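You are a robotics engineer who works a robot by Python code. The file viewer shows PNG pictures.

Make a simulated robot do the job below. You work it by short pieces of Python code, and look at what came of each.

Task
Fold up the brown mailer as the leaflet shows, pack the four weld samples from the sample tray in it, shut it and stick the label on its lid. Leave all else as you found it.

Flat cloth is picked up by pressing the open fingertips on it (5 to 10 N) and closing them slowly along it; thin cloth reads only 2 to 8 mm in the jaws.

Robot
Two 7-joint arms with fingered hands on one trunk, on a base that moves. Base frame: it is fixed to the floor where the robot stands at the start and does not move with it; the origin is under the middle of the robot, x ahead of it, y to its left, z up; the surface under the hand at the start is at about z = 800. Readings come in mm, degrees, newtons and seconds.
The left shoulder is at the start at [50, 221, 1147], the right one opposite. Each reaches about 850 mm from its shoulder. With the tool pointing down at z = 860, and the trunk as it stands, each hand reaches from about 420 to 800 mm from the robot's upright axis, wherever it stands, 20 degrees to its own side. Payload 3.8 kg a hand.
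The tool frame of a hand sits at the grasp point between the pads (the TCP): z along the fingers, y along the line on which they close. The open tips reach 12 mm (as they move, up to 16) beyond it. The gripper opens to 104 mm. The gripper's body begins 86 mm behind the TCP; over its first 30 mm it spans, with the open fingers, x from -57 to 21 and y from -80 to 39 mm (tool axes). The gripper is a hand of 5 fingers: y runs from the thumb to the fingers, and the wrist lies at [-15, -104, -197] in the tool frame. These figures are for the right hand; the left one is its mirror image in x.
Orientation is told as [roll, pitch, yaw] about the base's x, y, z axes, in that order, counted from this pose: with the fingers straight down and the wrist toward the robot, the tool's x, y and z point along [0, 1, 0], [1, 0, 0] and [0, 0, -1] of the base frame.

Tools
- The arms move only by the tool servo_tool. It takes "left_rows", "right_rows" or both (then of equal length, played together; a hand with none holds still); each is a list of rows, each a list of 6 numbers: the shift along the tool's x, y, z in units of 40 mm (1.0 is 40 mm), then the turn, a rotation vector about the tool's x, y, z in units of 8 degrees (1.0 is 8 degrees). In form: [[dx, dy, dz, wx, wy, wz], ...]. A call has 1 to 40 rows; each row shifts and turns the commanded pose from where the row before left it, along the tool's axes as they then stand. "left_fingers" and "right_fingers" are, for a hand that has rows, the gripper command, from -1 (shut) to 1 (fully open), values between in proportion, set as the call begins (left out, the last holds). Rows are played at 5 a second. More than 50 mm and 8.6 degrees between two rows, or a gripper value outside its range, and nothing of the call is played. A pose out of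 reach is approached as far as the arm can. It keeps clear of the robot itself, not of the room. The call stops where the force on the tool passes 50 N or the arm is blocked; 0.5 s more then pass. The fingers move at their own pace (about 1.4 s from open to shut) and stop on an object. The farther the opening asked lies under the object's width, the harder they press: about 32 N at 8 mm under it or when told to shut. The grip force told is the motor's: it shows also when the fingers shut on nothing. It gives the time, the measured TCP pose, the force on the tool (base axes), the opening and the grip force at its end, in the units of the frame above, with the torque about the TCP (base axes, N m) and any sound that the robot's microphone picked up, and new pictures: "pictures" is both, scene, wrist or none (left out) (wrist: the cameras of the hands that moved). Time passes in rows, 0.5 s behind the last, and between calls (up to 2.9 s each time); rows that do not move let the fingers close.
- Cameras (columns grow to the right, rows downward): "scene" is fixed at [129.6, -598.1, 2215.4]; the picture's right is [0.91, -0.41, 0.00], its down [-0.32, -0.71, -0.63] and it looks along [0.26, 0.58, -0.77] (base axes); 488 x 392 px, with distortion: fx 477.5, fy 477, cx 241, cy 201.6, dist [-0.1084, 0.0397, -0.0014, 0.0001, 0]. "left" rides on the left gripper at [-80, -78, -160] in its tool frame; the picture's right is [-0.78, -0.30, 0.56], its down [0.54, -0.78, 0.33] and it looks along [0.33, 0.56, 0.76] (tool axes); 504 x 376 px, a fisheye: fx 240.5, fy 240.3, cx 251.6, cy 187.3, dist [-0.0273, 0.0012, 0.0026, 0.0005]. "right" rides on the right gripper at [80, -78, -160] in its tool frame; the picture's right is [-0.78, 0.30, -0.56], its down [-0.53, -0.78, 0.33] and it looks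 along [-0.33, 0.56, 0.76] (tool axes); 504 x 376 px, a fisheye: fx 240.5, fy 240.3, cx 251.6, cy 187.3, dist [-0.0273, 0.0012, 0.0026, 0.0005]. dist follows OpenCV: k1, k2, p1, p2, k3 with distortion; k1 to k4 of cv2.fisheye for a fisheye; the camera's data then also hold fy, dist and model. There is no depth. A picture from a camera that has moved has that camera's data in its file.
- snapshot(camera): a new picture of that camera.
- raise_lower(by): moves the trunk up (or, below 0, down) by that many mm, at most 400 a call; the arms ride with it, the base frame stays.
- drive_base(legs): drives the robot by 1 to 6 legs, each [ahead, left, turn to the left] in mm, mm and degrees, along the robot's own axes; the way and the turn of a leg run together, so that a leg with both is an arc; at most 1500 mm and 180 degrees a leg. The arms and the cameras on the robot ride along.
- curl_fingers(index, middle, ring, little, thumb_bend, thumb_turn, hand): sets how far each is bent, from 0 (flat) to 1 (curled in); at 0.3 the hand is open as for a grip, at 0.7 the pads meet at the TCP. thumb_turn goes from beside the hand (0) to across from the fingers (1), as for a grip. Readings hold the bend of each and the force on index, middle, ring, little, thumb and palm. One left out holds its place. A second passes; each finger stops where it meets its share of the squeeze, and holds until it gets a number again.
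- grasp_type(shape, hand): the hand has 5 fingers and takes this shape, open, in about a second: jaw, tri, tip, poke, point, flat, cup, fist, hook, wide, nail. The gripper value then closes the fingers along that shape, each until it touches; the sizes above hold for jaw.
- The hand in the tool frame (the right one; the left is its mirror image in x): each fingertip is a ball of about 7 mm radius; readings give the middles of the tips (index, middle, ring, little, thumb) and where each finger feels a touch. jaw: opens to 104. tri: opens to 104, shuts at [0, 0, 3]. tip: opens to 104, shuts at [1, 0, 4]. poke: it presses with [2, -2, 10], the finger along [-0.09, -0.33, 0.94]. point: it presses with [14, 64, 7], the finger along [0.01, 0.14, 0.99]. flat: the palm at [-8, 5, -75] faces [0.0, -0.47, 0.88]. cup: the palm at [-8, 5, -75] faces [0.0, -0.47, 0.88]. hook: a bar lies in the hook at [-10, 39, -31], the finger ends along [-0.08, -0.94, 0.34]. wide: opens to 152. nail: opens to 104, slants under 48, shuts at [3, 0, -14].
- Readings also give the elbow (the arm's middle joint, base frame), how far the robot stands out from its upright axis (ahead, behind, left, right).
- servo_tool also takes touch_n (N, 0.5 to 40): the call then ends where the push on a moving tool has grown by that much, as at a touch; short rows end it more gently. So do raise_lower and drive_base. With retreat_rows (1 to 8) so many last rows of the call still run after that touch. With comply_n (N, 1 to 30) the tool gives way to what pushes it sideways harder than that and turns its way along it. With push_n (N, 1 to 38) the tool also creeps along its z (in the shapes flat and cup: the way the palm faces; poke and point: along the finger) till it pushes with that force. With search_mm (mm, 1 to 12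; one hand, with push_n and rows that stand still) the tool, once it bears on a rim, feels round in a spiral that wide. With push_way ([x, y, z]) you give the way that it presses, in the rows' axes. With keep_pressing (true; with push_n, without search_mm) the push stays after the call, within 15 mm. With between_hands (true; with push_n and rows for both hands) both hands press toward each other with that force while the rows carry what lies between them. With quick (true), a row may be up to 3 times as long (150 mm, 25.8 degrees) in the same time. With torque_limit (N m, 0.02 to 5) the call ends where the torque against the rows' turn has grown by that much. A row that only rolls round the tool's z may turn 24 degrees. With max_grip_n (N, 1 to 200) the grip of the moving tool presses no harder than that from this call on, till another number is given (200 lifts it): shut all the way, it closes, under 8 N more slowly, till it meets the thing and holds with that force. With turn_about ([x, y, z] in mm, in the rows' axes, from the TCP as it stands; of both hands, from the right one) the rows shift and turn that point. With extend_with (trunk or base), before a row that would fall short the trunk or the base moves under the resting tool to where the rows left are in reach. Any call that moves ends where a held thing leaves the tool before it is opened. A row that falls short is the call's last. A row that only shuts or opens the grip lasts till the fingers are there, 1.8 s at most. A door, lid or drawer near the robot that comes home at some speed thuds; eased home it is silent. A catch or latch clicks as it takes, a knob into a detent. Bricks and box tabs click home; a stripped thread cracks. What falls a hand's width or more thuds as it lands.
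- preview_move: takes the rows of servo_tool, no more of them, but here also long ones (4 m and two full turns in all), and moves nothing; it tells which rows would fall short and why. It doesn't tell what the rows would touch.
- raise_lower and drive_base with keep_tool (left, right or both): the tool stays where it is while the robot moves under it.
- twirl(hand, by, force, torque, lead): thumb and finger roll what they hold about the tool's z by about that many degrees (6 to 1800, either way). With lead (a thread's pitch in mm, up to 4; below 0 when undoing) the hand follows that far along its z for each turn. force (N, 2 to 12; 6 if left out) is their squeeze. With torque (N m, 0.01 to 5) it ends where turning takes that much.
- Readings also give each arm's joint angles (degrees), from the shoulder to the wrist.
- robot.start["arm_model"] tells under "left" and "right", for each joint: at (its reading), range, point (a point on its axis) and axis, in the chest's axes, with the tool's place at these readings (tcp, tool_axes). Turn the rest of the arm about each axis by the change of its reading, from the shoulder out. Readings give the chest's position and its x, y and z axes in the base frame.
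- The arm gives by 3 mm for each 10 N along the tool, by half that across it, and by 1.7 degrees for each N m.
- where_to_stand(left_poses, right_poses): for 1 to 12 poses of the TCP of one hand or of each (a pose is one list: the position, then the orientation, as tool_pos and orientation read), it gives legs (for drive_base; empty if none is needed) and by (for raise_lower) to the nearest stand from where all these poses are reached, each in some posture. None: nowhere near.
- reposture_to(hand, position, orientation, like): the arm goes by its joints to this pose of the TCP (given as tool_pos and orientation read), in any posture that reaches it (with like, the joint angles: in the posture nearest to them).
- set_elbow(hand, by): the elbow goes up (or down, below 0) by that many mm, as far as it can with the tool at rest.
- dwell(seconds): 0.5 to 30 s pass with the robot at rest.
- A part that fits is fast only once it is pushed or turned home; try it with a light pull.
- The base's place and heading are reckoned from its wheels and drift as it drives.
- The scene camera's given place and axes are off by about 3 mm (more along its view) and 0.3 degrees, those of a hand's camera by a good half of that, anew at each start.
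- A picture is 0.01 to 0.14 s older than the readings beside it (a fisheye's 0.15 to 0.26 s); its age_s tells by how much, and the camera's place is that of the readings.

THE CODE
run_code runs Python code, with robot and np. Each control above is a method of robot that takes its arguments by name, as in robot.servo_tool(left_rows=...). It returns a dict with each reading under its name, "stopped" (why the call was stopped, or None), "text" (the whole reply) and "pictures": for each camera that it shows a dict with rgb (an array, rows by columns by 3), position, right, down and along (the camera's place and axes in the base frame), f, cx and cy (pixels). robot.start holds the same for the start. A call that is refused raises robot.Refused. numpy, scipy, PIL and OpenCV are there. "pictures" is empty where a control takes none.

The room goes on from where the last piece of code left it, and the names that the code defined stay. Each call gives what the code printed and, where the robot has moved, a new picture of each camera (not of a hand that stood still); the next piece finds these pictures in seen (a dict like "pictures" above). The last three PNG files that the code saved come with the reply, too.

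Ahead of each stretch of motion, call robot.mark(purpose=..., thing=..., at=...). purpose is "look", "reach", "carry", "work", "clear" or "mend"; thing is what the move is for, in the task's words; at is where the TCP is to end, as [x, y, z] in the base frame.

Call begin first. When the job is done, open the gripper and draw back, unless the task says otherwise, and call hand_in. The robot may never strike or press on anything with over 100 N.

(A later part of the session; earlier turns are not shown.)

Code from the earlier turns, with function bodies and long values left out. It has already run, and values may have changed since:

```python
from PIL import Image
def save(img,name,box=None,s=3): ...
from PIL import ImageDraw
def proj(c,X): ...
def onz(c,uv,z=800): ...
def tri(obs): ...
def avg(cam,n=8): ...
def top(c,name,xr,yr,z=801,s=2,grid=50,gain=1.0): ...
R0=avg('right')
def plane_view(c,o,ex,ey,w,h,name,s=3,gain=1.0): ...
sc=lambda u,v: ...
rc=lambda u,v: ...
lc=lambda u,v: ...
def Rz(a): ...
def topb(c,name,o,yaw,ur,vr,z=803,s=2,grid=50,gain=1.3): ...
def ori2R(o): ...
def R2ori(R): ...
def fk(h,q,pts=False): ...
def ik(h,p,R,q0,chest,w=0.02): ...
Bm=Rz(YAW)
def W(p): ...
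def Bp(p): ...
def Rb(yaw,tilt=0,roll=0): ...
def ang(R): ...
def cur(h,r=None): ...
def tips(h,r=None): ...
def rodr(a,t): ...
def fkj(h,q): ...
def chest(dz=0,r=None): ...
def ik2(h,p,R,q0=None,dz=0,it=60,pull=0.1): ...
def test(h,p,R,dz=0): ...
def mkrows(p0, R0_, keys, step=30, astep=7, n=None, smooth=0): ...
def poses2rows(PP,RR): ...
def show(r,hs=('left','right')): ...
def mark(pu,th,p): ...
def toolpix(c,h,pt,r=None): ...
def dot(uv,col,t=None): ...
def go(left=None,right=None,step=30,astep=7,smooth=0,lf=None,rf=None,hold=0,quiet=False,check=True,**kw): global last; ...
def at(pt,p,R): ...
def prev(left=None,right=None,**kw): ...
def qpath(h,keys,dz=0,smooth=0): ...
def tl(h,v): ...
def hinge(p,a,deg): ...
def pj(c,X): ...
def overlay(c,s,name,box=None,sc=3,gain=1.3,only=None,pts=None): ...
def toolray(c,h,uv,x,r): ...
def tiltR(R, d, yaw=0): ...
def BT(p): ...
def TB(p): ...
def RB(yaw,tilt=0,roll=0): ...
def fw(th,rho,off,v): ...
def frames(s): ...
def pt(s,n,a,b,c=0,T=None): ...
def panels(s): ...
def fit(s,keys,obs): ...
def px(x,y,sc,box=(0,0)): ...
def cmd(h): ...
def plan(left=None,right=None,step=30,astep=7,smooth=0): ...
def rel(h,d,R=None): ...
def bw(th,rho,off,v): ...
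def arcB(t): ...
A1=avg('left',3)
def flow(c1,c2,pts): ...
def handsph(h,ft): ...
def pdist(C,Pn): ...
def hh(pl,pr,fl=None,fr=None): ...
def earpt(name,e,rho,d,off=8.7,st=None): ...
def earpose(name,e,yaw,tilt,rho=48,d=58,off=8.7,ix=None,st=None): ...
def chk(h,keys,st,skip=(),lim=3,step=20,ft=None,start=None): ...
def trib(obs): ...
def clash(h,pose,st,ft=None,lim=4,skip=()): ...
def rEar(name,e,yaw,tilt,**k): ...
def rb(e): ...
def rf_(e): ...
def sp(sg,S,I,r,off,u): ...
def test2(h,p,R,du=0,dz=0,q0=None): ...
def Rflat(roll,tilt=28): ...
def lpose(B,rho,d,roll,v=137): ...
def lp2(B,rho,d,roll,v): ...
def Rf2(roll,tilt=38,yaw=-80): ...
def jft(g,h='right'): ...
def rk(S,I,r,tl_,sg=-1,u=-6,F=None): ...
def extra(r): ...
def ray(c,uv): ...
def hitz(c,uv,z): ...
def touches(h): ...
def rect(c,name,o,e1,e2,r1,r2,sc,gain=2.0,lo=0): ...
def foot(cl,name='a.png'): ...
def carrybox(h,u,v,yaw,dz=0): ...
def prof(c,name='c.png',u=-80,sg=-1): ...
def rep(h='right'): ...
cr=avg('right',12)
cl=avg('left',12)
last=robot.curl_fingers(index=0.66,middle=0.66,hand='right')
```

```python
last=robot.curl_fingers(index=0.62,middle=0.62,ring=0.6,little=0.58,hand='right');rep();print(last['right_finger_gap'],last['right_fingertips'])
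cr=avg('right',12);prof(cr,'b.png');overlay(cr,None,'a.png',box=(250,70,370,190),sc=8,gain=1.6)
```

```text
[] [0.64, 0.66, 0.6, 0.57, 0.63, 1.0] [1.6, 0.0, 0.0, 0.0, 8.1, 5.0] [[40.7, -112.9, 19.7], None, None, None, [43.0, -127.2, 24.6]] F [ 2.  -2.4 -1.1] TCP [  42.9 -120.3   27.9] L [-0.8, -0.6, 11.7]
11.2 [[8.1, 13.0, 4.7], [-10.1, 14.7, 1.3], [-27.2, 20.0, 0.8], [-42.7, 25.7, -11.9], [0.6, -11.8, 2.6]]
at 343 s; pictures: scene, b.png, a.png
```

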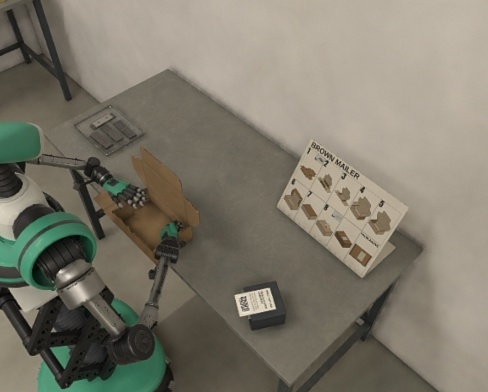

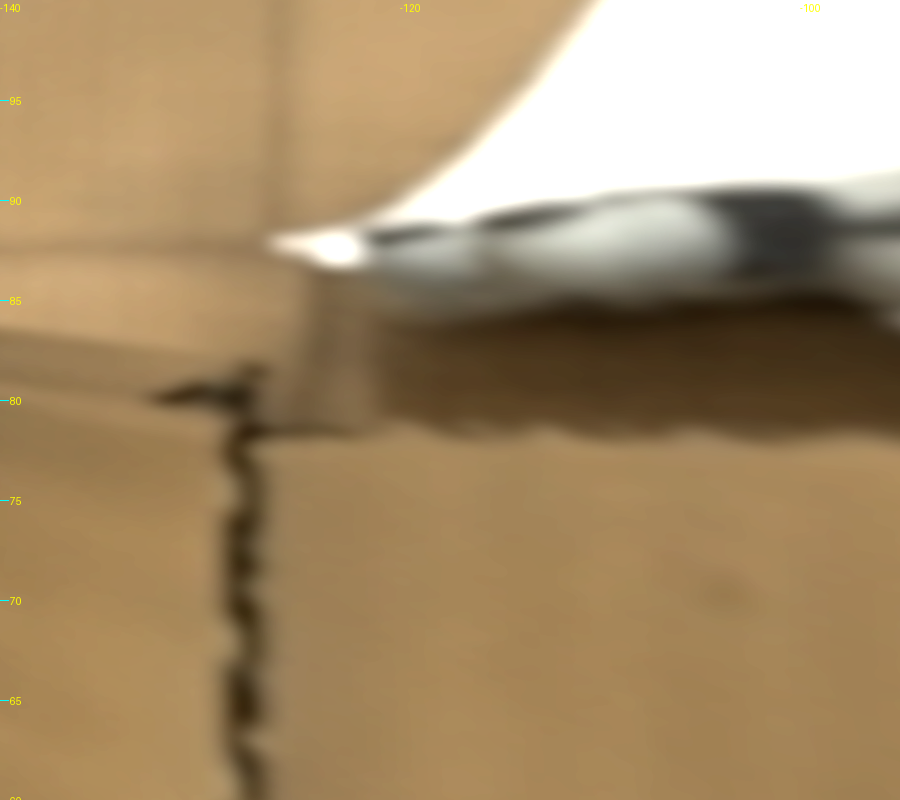

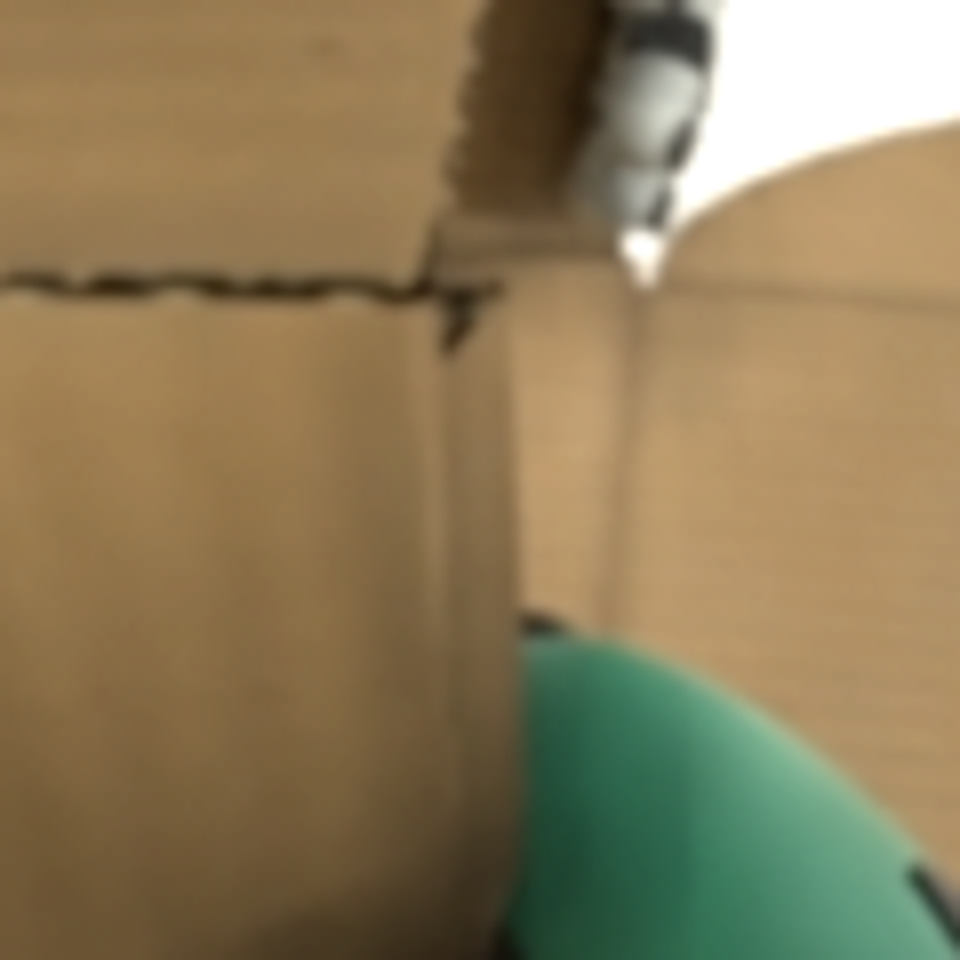

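```python
last=robot.dwell(seconds=0.5);rep();print(last['right_finger_gap'],last['right_fingertips']);print(np.round([TB(x) for x in tips('right')],1))
```

```text
[] [0.66, 0.66, 0.6, 0.57, 0.63, 1.0] [1.5, 0.0, 0.1, 0.0, 8.1, 4.8] [[39.8, -114.1, 18.0], None, None, None, [42.6, -127.3, 24.6]] F [ 1.6 -2.1 -1. ] TCP [  42.8 -120.1   28. ] L [-0.7, -0.1, 10.1]
9.5 [[8.6, 11.7, 4.4], [-10.1, 14.7, 1.3], [-27.2, 20.0, 0.8], [-42.7, 25.7, -11.9], [0.6, -11.8, 2.6]]
[[  39.6 -108.3   19.1]
 [  51.3 -105.5   34. ]
 [  63.7 -100.5   46. ]
 [  66.6  -95.    65.8]
 [  44.  -131.9   25.6]]
at 344 s; pictures: scene
```

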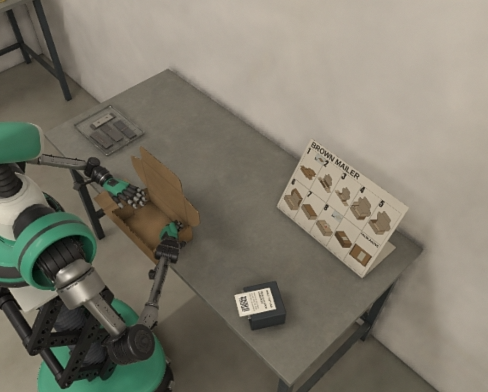

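```python
import os
print(os.getcwd(),[(f,os.path.getsize(f)) for f in os.listdir('.')][:80])
for k,v in list(globals().items()):
    if isinstance(v,dict) and 'rgb' in v: print(k,v['rgb'].shape,np.round(Bp(v['position'])),np.round(Bm.T@np.array(v['along']),2))
```

```text
/workdir/runs/start0 [('now.json', 82), ('.link', 69632), ('.new', 0), ('a.png', 208113), ('.mark', 0), ('c.png', 448507), ('.shown', 20480), ('printed.txt', 0), ('pics', 73728), ('b.png', 231105)]
S0 (392, 488, 3) [-628. -970. 1415.] [ 0.43  0.46 -0.77]
L0 (376, 504, 3) [-145. -124.  356.] [ 0.63  0.14 -0.76]
R0 (376, 504, 3) [ -42. -412.  362.] [ 0.42 -0.49 -0.76]
S1 (392, 488, 3) [-628. -970. 1415.] [ 0.43  0.46 -0.77]
L1 (376, 504, 3) [-216.  354.  355.] [ 0.56  0.33 -0.76]
L2 (376, 504, 3) [-235.  235.  312.] [ 0.66  0.28 -0.7 ]
Rc (376, 504, 3) [-355. -378.  173.] [ 0.54  0.66 -0.52]
Lc (376, 504, 3) [-241.  115.  169.] [ 0.39 -0.54 -0.74]
Sc (392, 488, 3) [-628. -970. 1415.] [ 0.43  0.46 -0.77]
Rc2 (376, 504, 3) [-193. -143.  170.] [ 0.36  0.57 -0.74]
Rc_hi (376, 504, 3) [-135. -127.  170.] [ 0.42  0.51 -0.75]
Lc_hi (376, 504, 3) [-235.  -18.  134.] [ 0.92  0.24 -0.3 ]
A1 (376, 504, 3) [-75. 366. 149.] [ 0.52 -0.67 -0.52]
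A2 (376, 504, 3) [-75. 366. 149.] [ 0.52 -0.67 -0.52]
cs (392, 488, 3) [-628. -970. 1415.] [ 0.43  0.46 -0.77]
cl (376, 504, 3) [-277.  272.   92.] [ 0.46 -0.84 -0.3 ]
cr (376, 504, 3) [-289. -202.   91.] [ 0.77  0.54 -0.33]
at 344 s; pictures: none, as the robot has not moved
```

```python
cs=avg('scene',24)
overlay(cs,None,'a.png',box=(270,130,430,285),sc=7,gain=1.0)
overlay(R0,None,'b.png',sc=2.5,gain=1.1)
overlay(A1,None,'c.png',sc=2.5,gain=1.5)
```

```text
at 344 s; pictures: a.png, b.png, c.png
```

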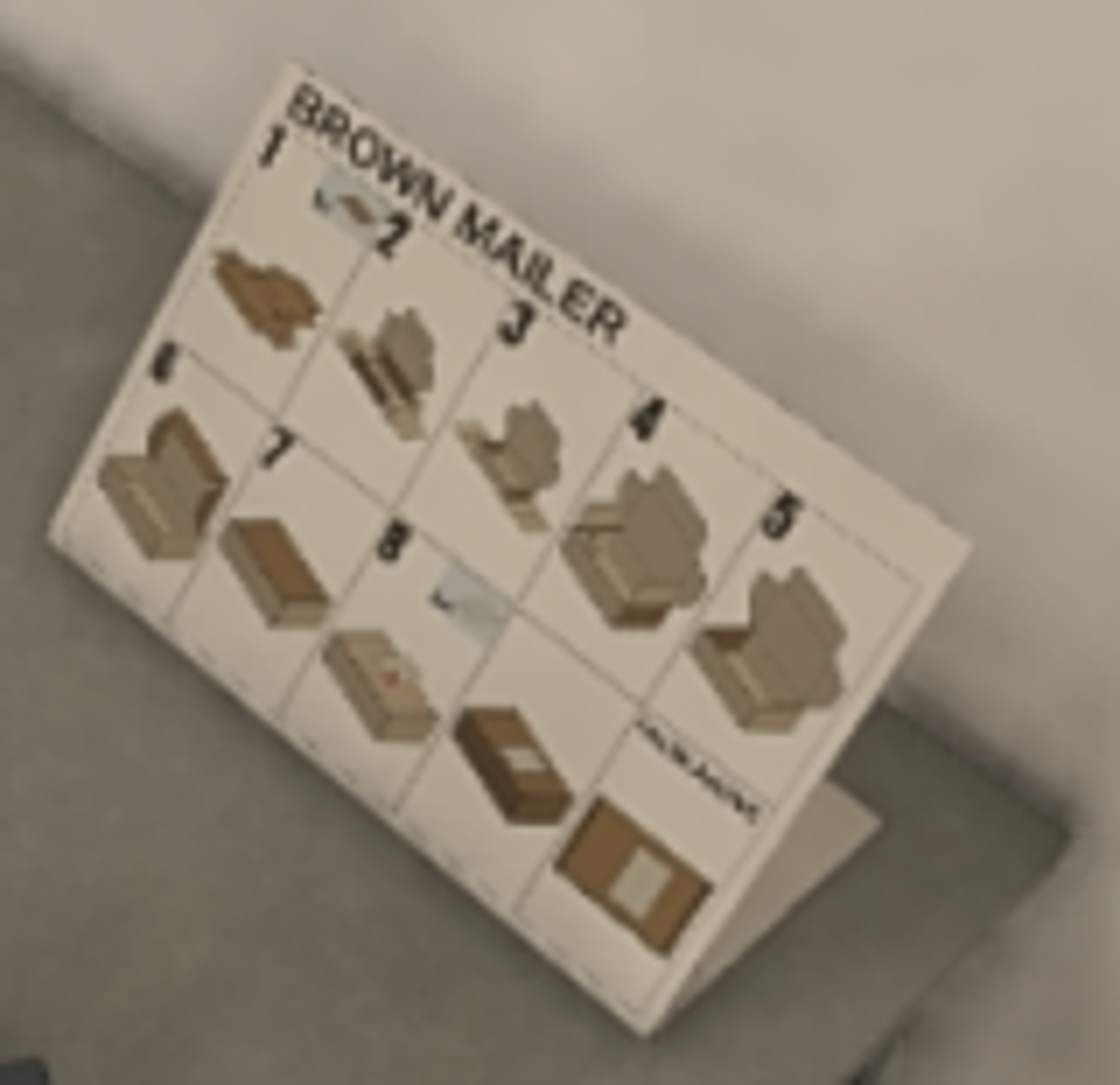

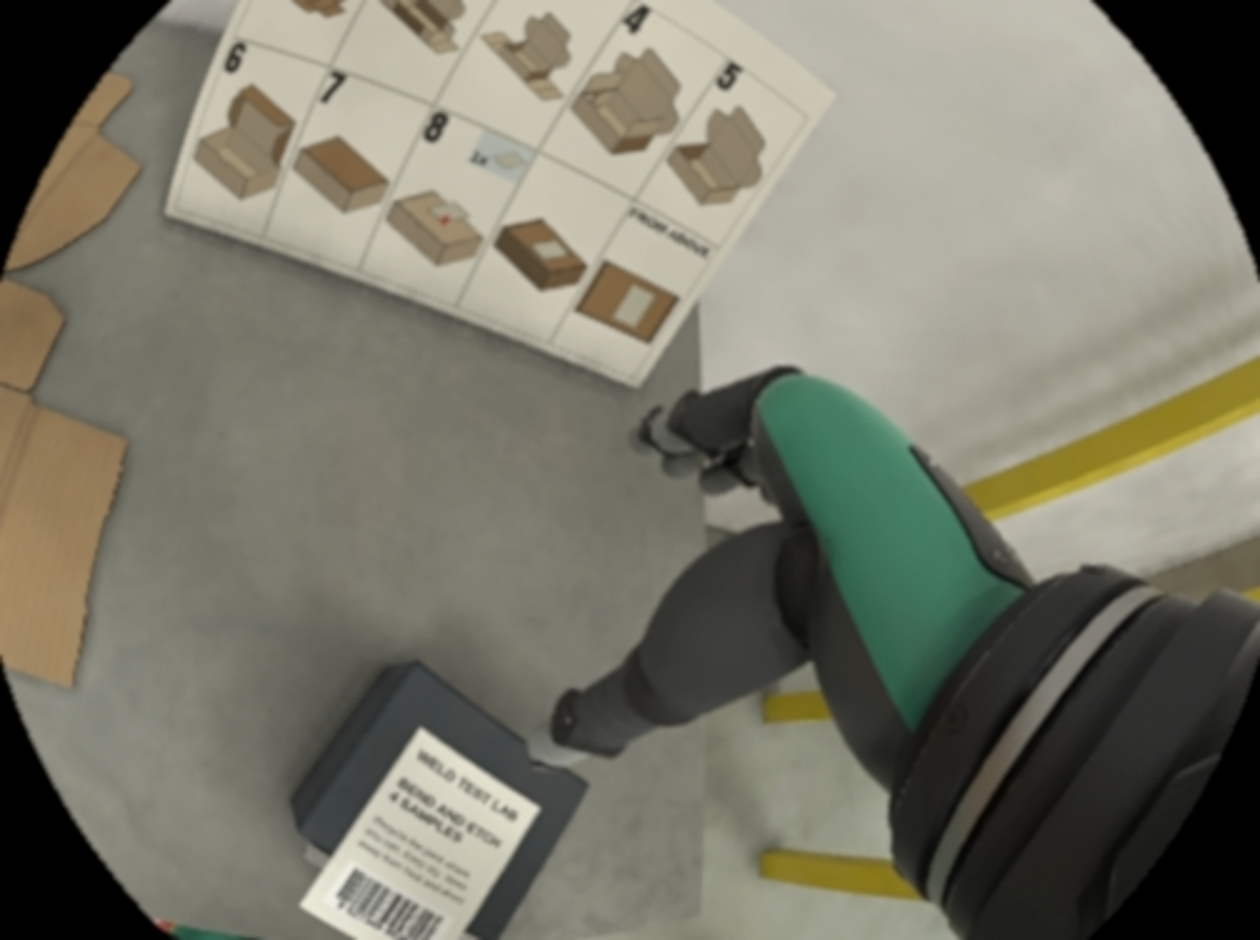

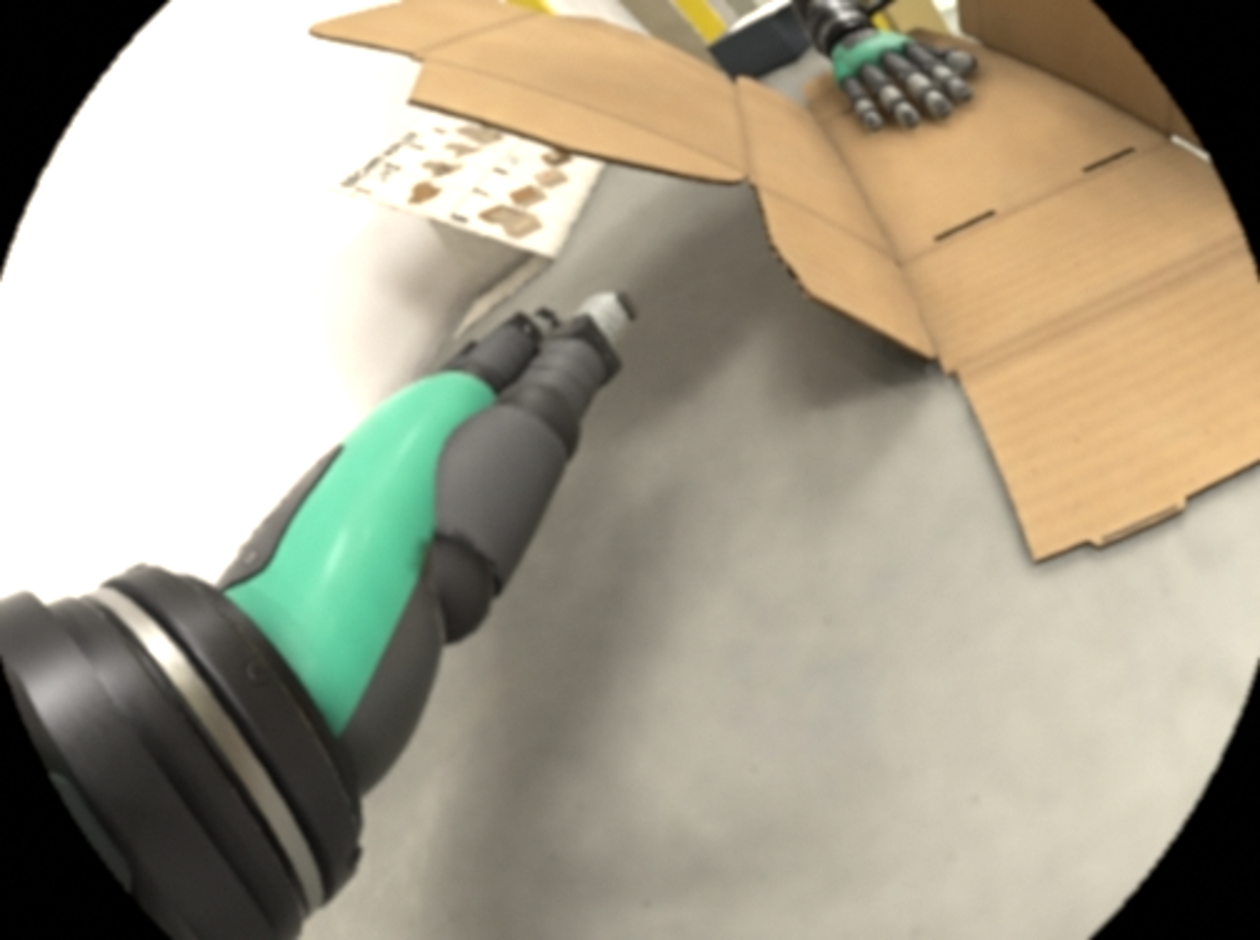

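```python
overlay(A1,None,'a.png',box=(405,180,500,240),sc=12,gain=1.5)
overlay(A1,None,'b.png',box=(350,45,480,115),sc=9,gain=1.5)
cl=avg('left',12);overlay(cl,None,'c.png',sc=2.5,gain=1.5)
```

```text
at 344 s; pictures: a.png, b.png, c.png
```

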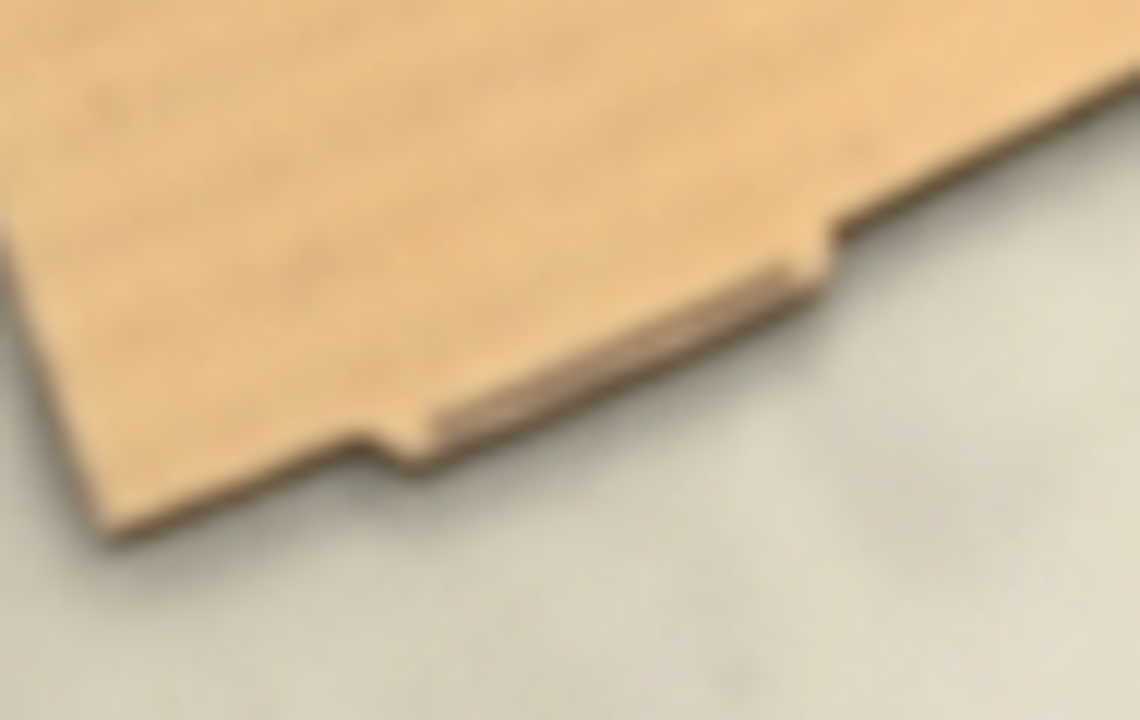

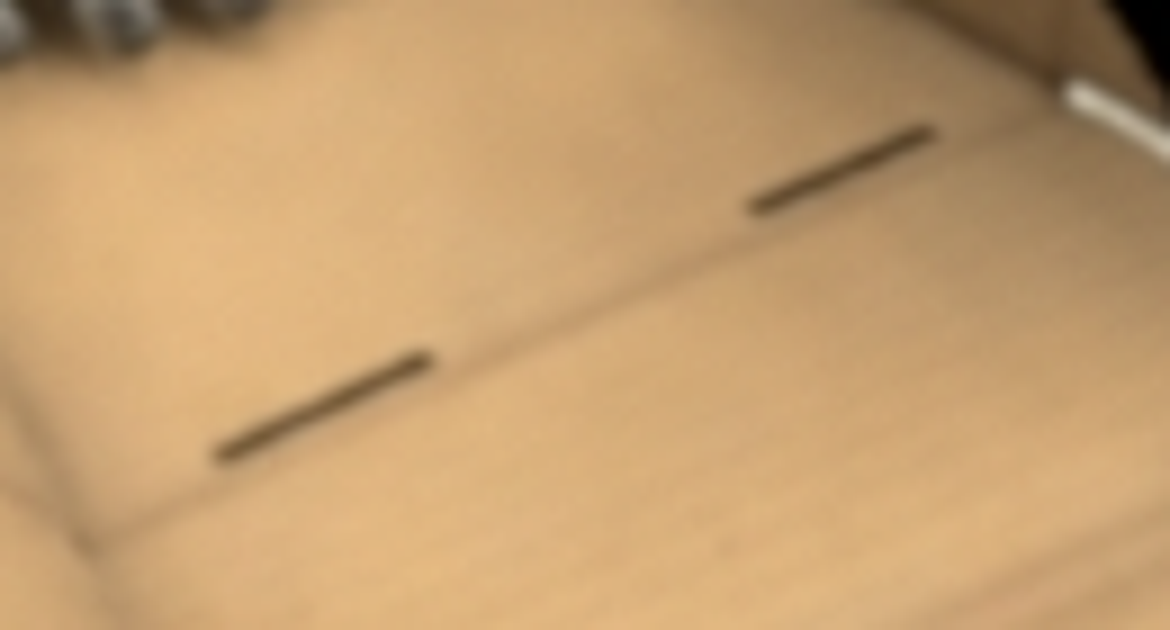

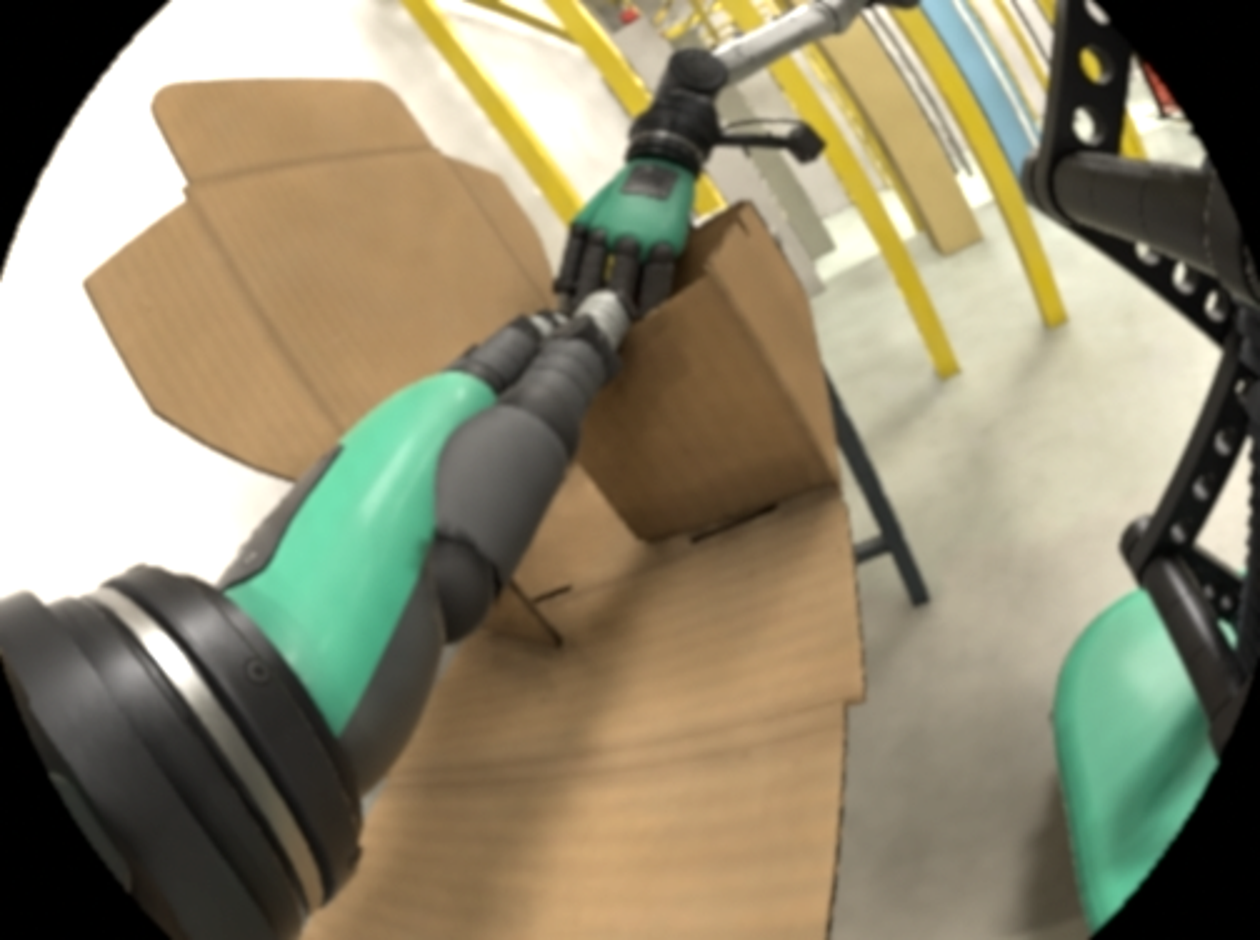

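```python
fs=sorted(os.listdir('pics'),key=lambda f:os.path.getmtime('pics/'+f))
print(len(fs),fs[:6],fs[-6:])
I=Image.open('pics/'+[f for f in fs if 'left' in f][-1]);print(I.size,I.info)
```

```text
2378 ['294_right.json', '813_left.json', '1335_left.png', '986_left.png', '1113_right.json', '001_scene.png'] ['061_left.png', '1191_left.png', '604_right.png', '084_left.png', '1233_right.json', '445_scene.png']
(504, 376) {}
at 344 s; pictures: none, as the robot has not moved
```

```python
import json
L=sorted([(int(f.split('_')[0]),f) for f in os.listdir('pics') if f.endswith('_left.json')])
print(open('pics/'+L[-1][1]).read())
prevp=None
for n,f in L:
    j=json.load(open('pics/'+f));p=np.round(Bp(j['position']))
    if n>900 and (prevp is None or np.abs(p-prevp).max()>0): print(n,p,np.round(Bm.T@np.array(j['along']),2))
    prevp=p
```

```text
{"position": [64.9, 690.1, 894.2], "right": [-0.6864, -0.4835, -0.5433], "down": [0.204, 0.5891, -0.7819], "along": [0.6981, -0.6475, -0.3056], "f": 240.5, "cx": 251.6, "cy": 187.3, "fy": 240.3, "dist": [-0.0273, 0.0012, 0.0026, 0.0005], "model": "fisheye", "age_s": 0.221}
942 [-228.  205.  162.] [ 0.3  -0.85 -0.44]
1051 [-274.  273.   96.] [ 0.45 -0.84 -0.31]
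1066 [-274.  271.   96.] [ 0.45 -0.84 -0.31]
1091 [-277.  273.   94.] [ 0.46 -0.83 -0.3 ]
1092 [-277.  273.   93.] [ 0.46 -0.83 -0.3 ]
1142 [-277.  272.   93.] [ 0.46 -0.84 -0.3 ]
1152 [-278.  272.   94.] [ 0.46 -0.84 -0.3 ]
1165 [-277.  270.   94.] [ 0.46 -0.84 -0.3 ]
1201 [-277.  271.   93.] [ 0.46 -0.84 -0.3 ]
1228 [-277.  272.   93.] [ 0.46 -0.84 -0.31]
1233 [-276.  271.   93.] [ 0.46 -0.84 -0.3 ]
1235 [-276.  271.   92.] [ 0.46 -0.84 -0.3 ]
1248 [-277.  272.   92.] [ 0.46 -0.84 -0.3 ]
1290 [-277.  271.   94.] [ 0.45 -0.84 -0.31]
1304 [-276.  271.   94.] [ 0.45 -0.84 -0.31]
at 344 s; pictures: none, as the robot has not moved
```

```python
grp=[]
for n,f in L:
    j=json.load(open('pics/'+f));p=np.round(Bp(j['position']))
    if 750<n<1051:
        if grp and n-grp[-1][-1][0]<=1 and np.abs(p-grp[-1][-1][2]).max()<1: grp[-1].append((n,f,p))
        else: grp.append([(n,f,p)])
for g in grp: print(g[0][0],g[-1][0],g[0][2])
def ldg(g):
    j=json.load(open('pics/'+g[0][1]));j['rgb']=np.mean([np.array(Image.open('pics/'+x[1].replace('.json','.png')).convert('RGB')) for x in g],0).round().astype(np.uint8);return j
```

```text
751 752 [-260.  277.   92.]
755 755 [-260.  277.   92.]
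761 762 [-260.  278.   92.]
763 763 [-260.  277.   92.]
764 764 [-260.  277.   91.]
765 765 [-260.  276.   91.]
766 766 [-258.  277.   92.]
771 771 [-256.  279.   90.]
778 778 [-259.  276.   93.]
783 783 [-259.  277.   91.]
787 792 [-260.  278.   92.]
799 799 [-260.  278.   92.]
801 806 [-260.  278.   93.]
813 813 [-260.  278.   93.]
816 821 [-259.  280.   92.]
828 828 [-259.  280.   92.]
832 832 [-259.  280.   92.]
837 848 [-229.  207.  162.]
853 883 [-229.  207.  162.]
885 904 [-230.  206.  162.]
911 911 [-230.  206.  162.]
917 937 [-230.  206.  162.]
942 962 [-228.  205.  162.]
978 997 [-228.  205.  162.]
1002 1002 [-228.  205.  162.]
1007 1036 [-228.  205.  162.]
1039 1039 [-228.  205.  162.]
at 344 s; pictures: none, as the robot has not moved
```

```python
G={g[0][0]:g for g in grp}
overlay(ldg(G[1007]),None,'a.png',sc=2.5,gain=1.8)
for k,nm in ((978,'b.png'),(1007,'c.png')):
    overlay(ldg(G[k]),None,nm,box=(230,50,370,190),sc=8,gain=2.4)
```

```text
at 344 s; pictures: a.png, b.png, c.png
```

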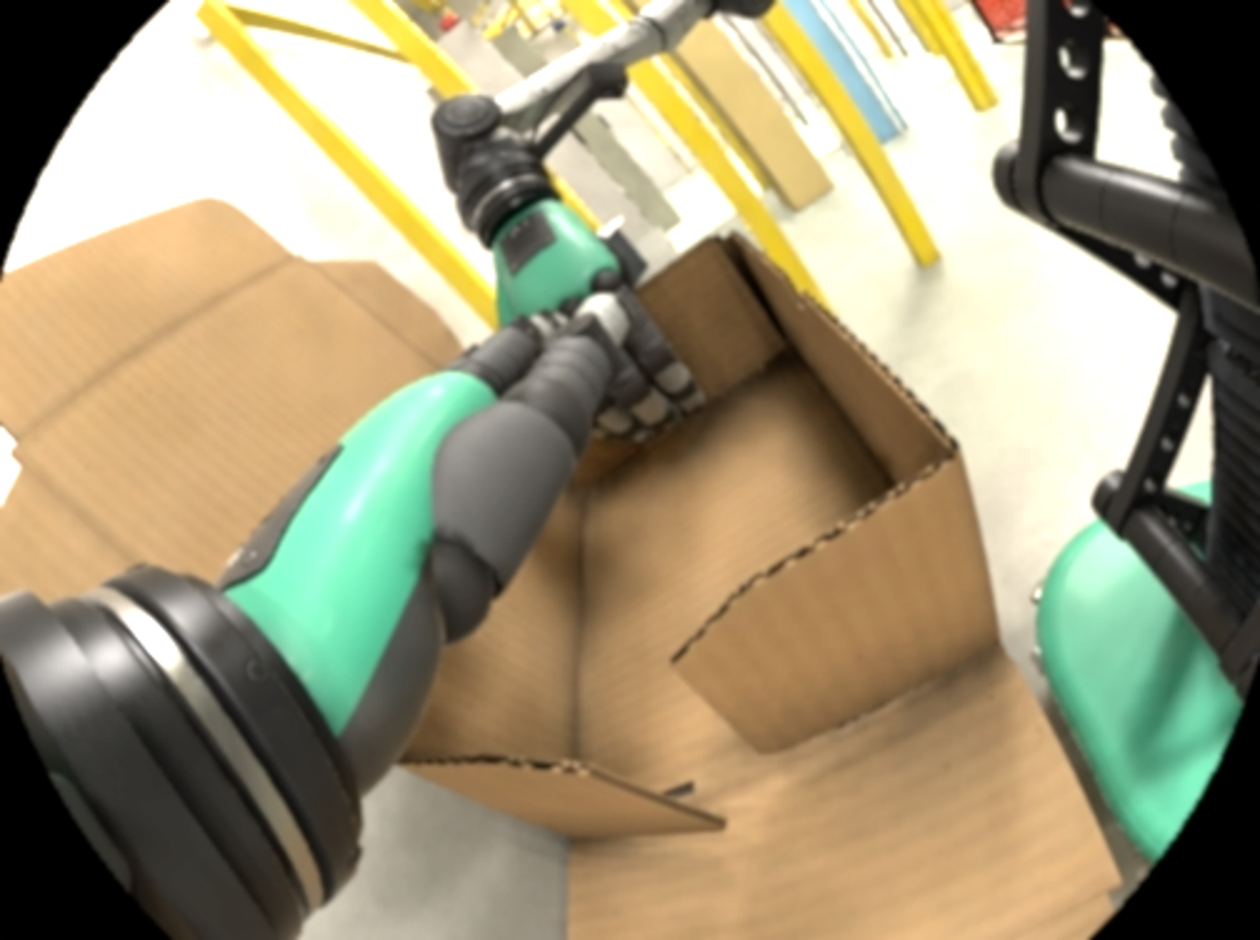

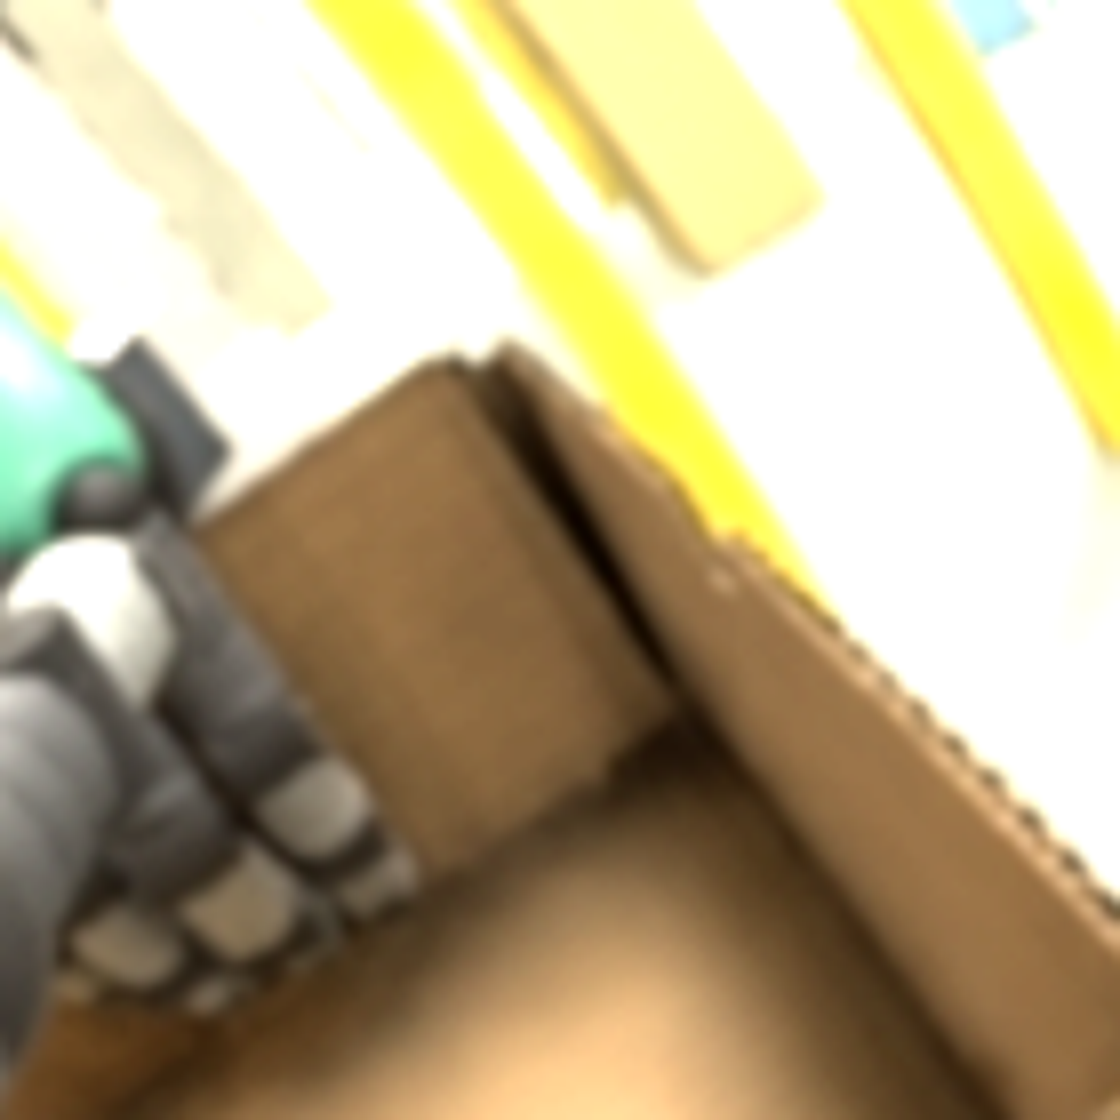

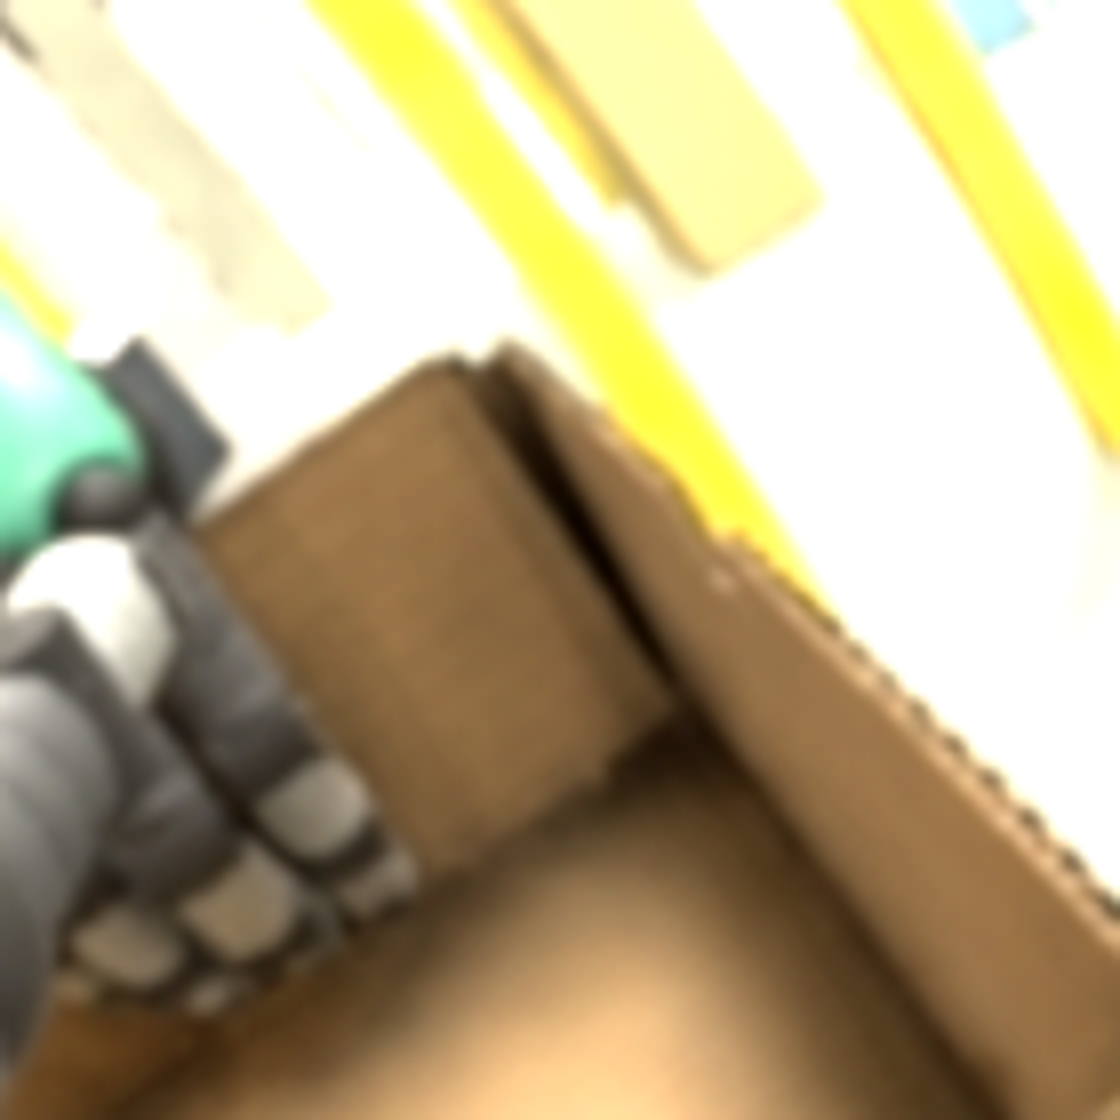

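```python
last=robot.curl_fingers(index=0.54,middle=0.54,ring=0.52,little=0.5,hand='right');rep();print(last['right_finger_gap'],last['right_fingertips'])
last=robot.dwell(seconds=0.5);rep();print(last['right_finger_gap'],last['right_fingertips'])
```

```text
[] [0.51, 0.54, 0.52, 0.5, 0.62, 1.0] [1.0, 0.1, 0.0, 0.0, 8.0, 5.2] [[39.1, -96.8, 16.0], None, None, None, [42.6, -128.0, 25.4]] F [ 2.2 -3.2 -1.2] TCP [  42.7 -120.6   28.1] L [-0.6, 1.0, 11.9]
27.6 [[10.9, 29.0, 5.3], [-10.2, 28.0, 4.4], [-27.1, 31.7, 0.0], [-42.7, 35.9, -12.2], [0.6, -11.8, 2.6]]
[] [0.61, 0.54, 0.52, 0.5, 0.62, 1.0] [1.1, 0.1, 0.0, 0.0, 8.1, 5.6] [[41.0, -108.7, 18.2], None, None, None, [42.1, -127.0, 25.5]] F [ 1.7 -2.9 -0.8] TCP [  42.6 -120.2   28. ] L [0.0, -0.1, 13.8]
15.4 [[8.8, 17.0, 5.3], [-10.2, 28.0, 4.4], [-27.1, 31.7, 0.0], [-42.7, 35.9, -12.2], [0.6, -11.8, 2.6]]
at 346 s; pictures: scene, right
```

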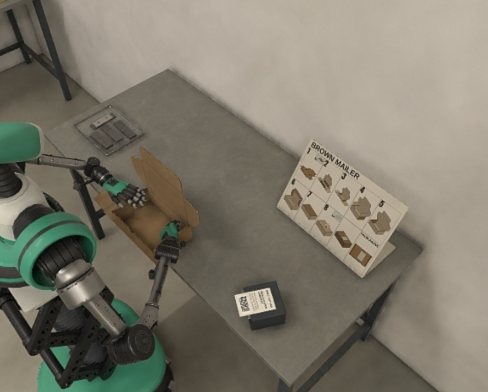

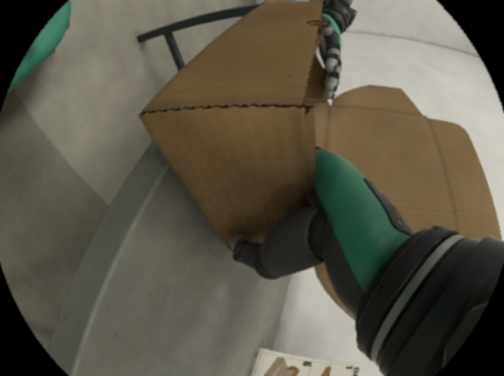

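```python
ims=[]
for k in (837,853,885,917,942,978):
    c=ldg(G[k]);a=np.clip(c['rgb'].astype(float)*2.8,0,255).astype(np.uint8)
    I=Image.fromarray(a).crop((222,85,332,205)).resize((550,600),Image.BICUBIC);ImageDraw.Draw(I).text((5,5),str(k),fill=(255,0,0));ims.append(np.array(I))
Image.fromarray(np.vstack([np.hstack(ims[:3]),np.hstack(ims[3:])])).save('a.png')
```

```text
at 346 s; pictures: a.png
```

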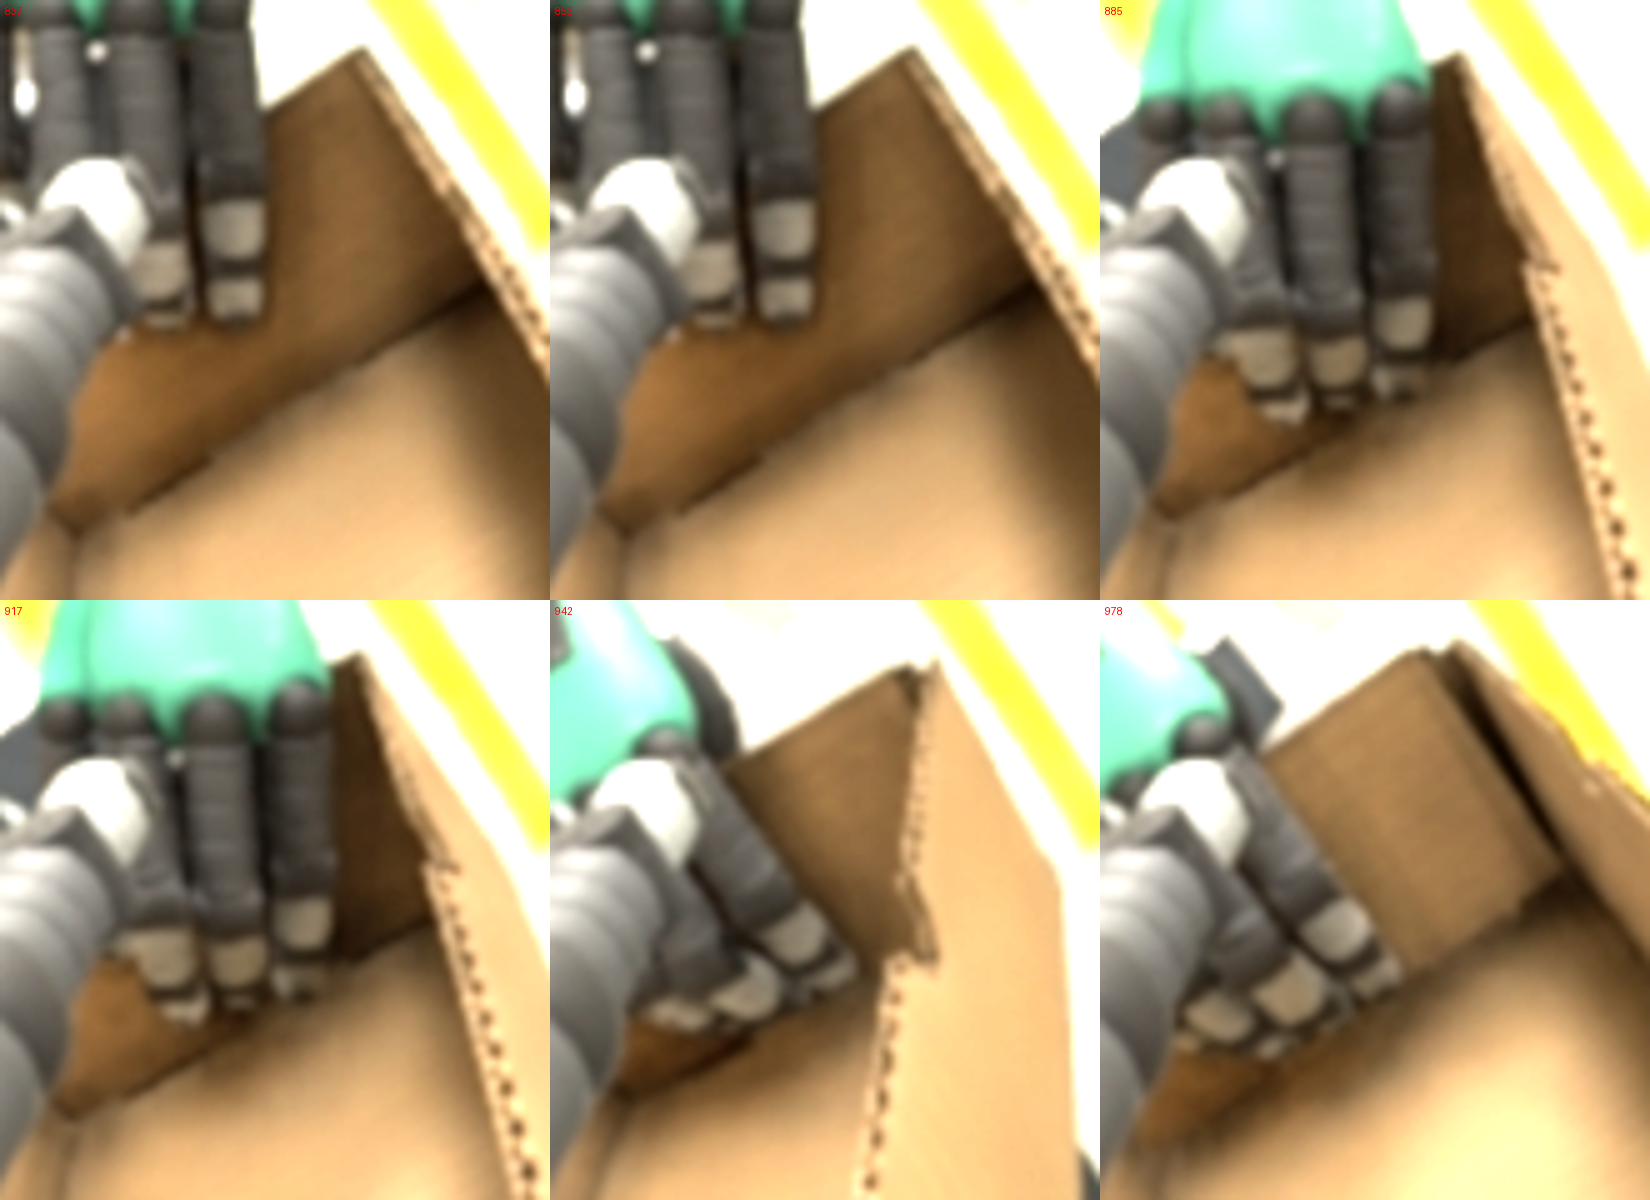

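```python
def groups(cam):
    L=sorted([(int(f.split('_')[0]),f) for f in os.listdir('pics') if f.endswith('_%s.json'%cam)]);gr=[]
    for n,f in L:
        j=json.load(open('pics/'+f));p=np.round(Bp(j['position']))
        if gr and np.abs(p-gr[-1][-1][2]).max()<1 and n-gr[-1][-1][0]<=2: gr[-1].append((n,f,p))
        else: gr.append([(n,f,p)])
    return gr
GR=groups('right');GL=groups('left')
def sheet(gs,name,nc=6,w=280):
    ims=[]
    for g in gs:
        I=Image.open('pics/'+g[0][1].replace('.json','.png')).convert('RGB').resize((w,int(w*376/504)));ImageDraw.Draw(I).text((3,3),'%d x%d'%(g[0][0],len(g)),fill=(255,0,0));ims.append(np.array(I))
    while len(ims)%nc: ims.append(ims[0]*0)
    Image.fromarray(np.vstack([np.hstack(ims[i:i+nc]) for i in range(0,len(ims),nc)])).save(name)
sel=[];pp=None
for g in GR:
    if pp is None or np.abs(g[0][2]-pp).max()>8: sel.append(g);pp=g[0][2]
print(len(sel));sheet(sel[:36],'a.png');
if len(sel)>36: sheet(sel[36:72],'b.png')
```

```text
37
at 346 s; pictures: a.png, b.png
```

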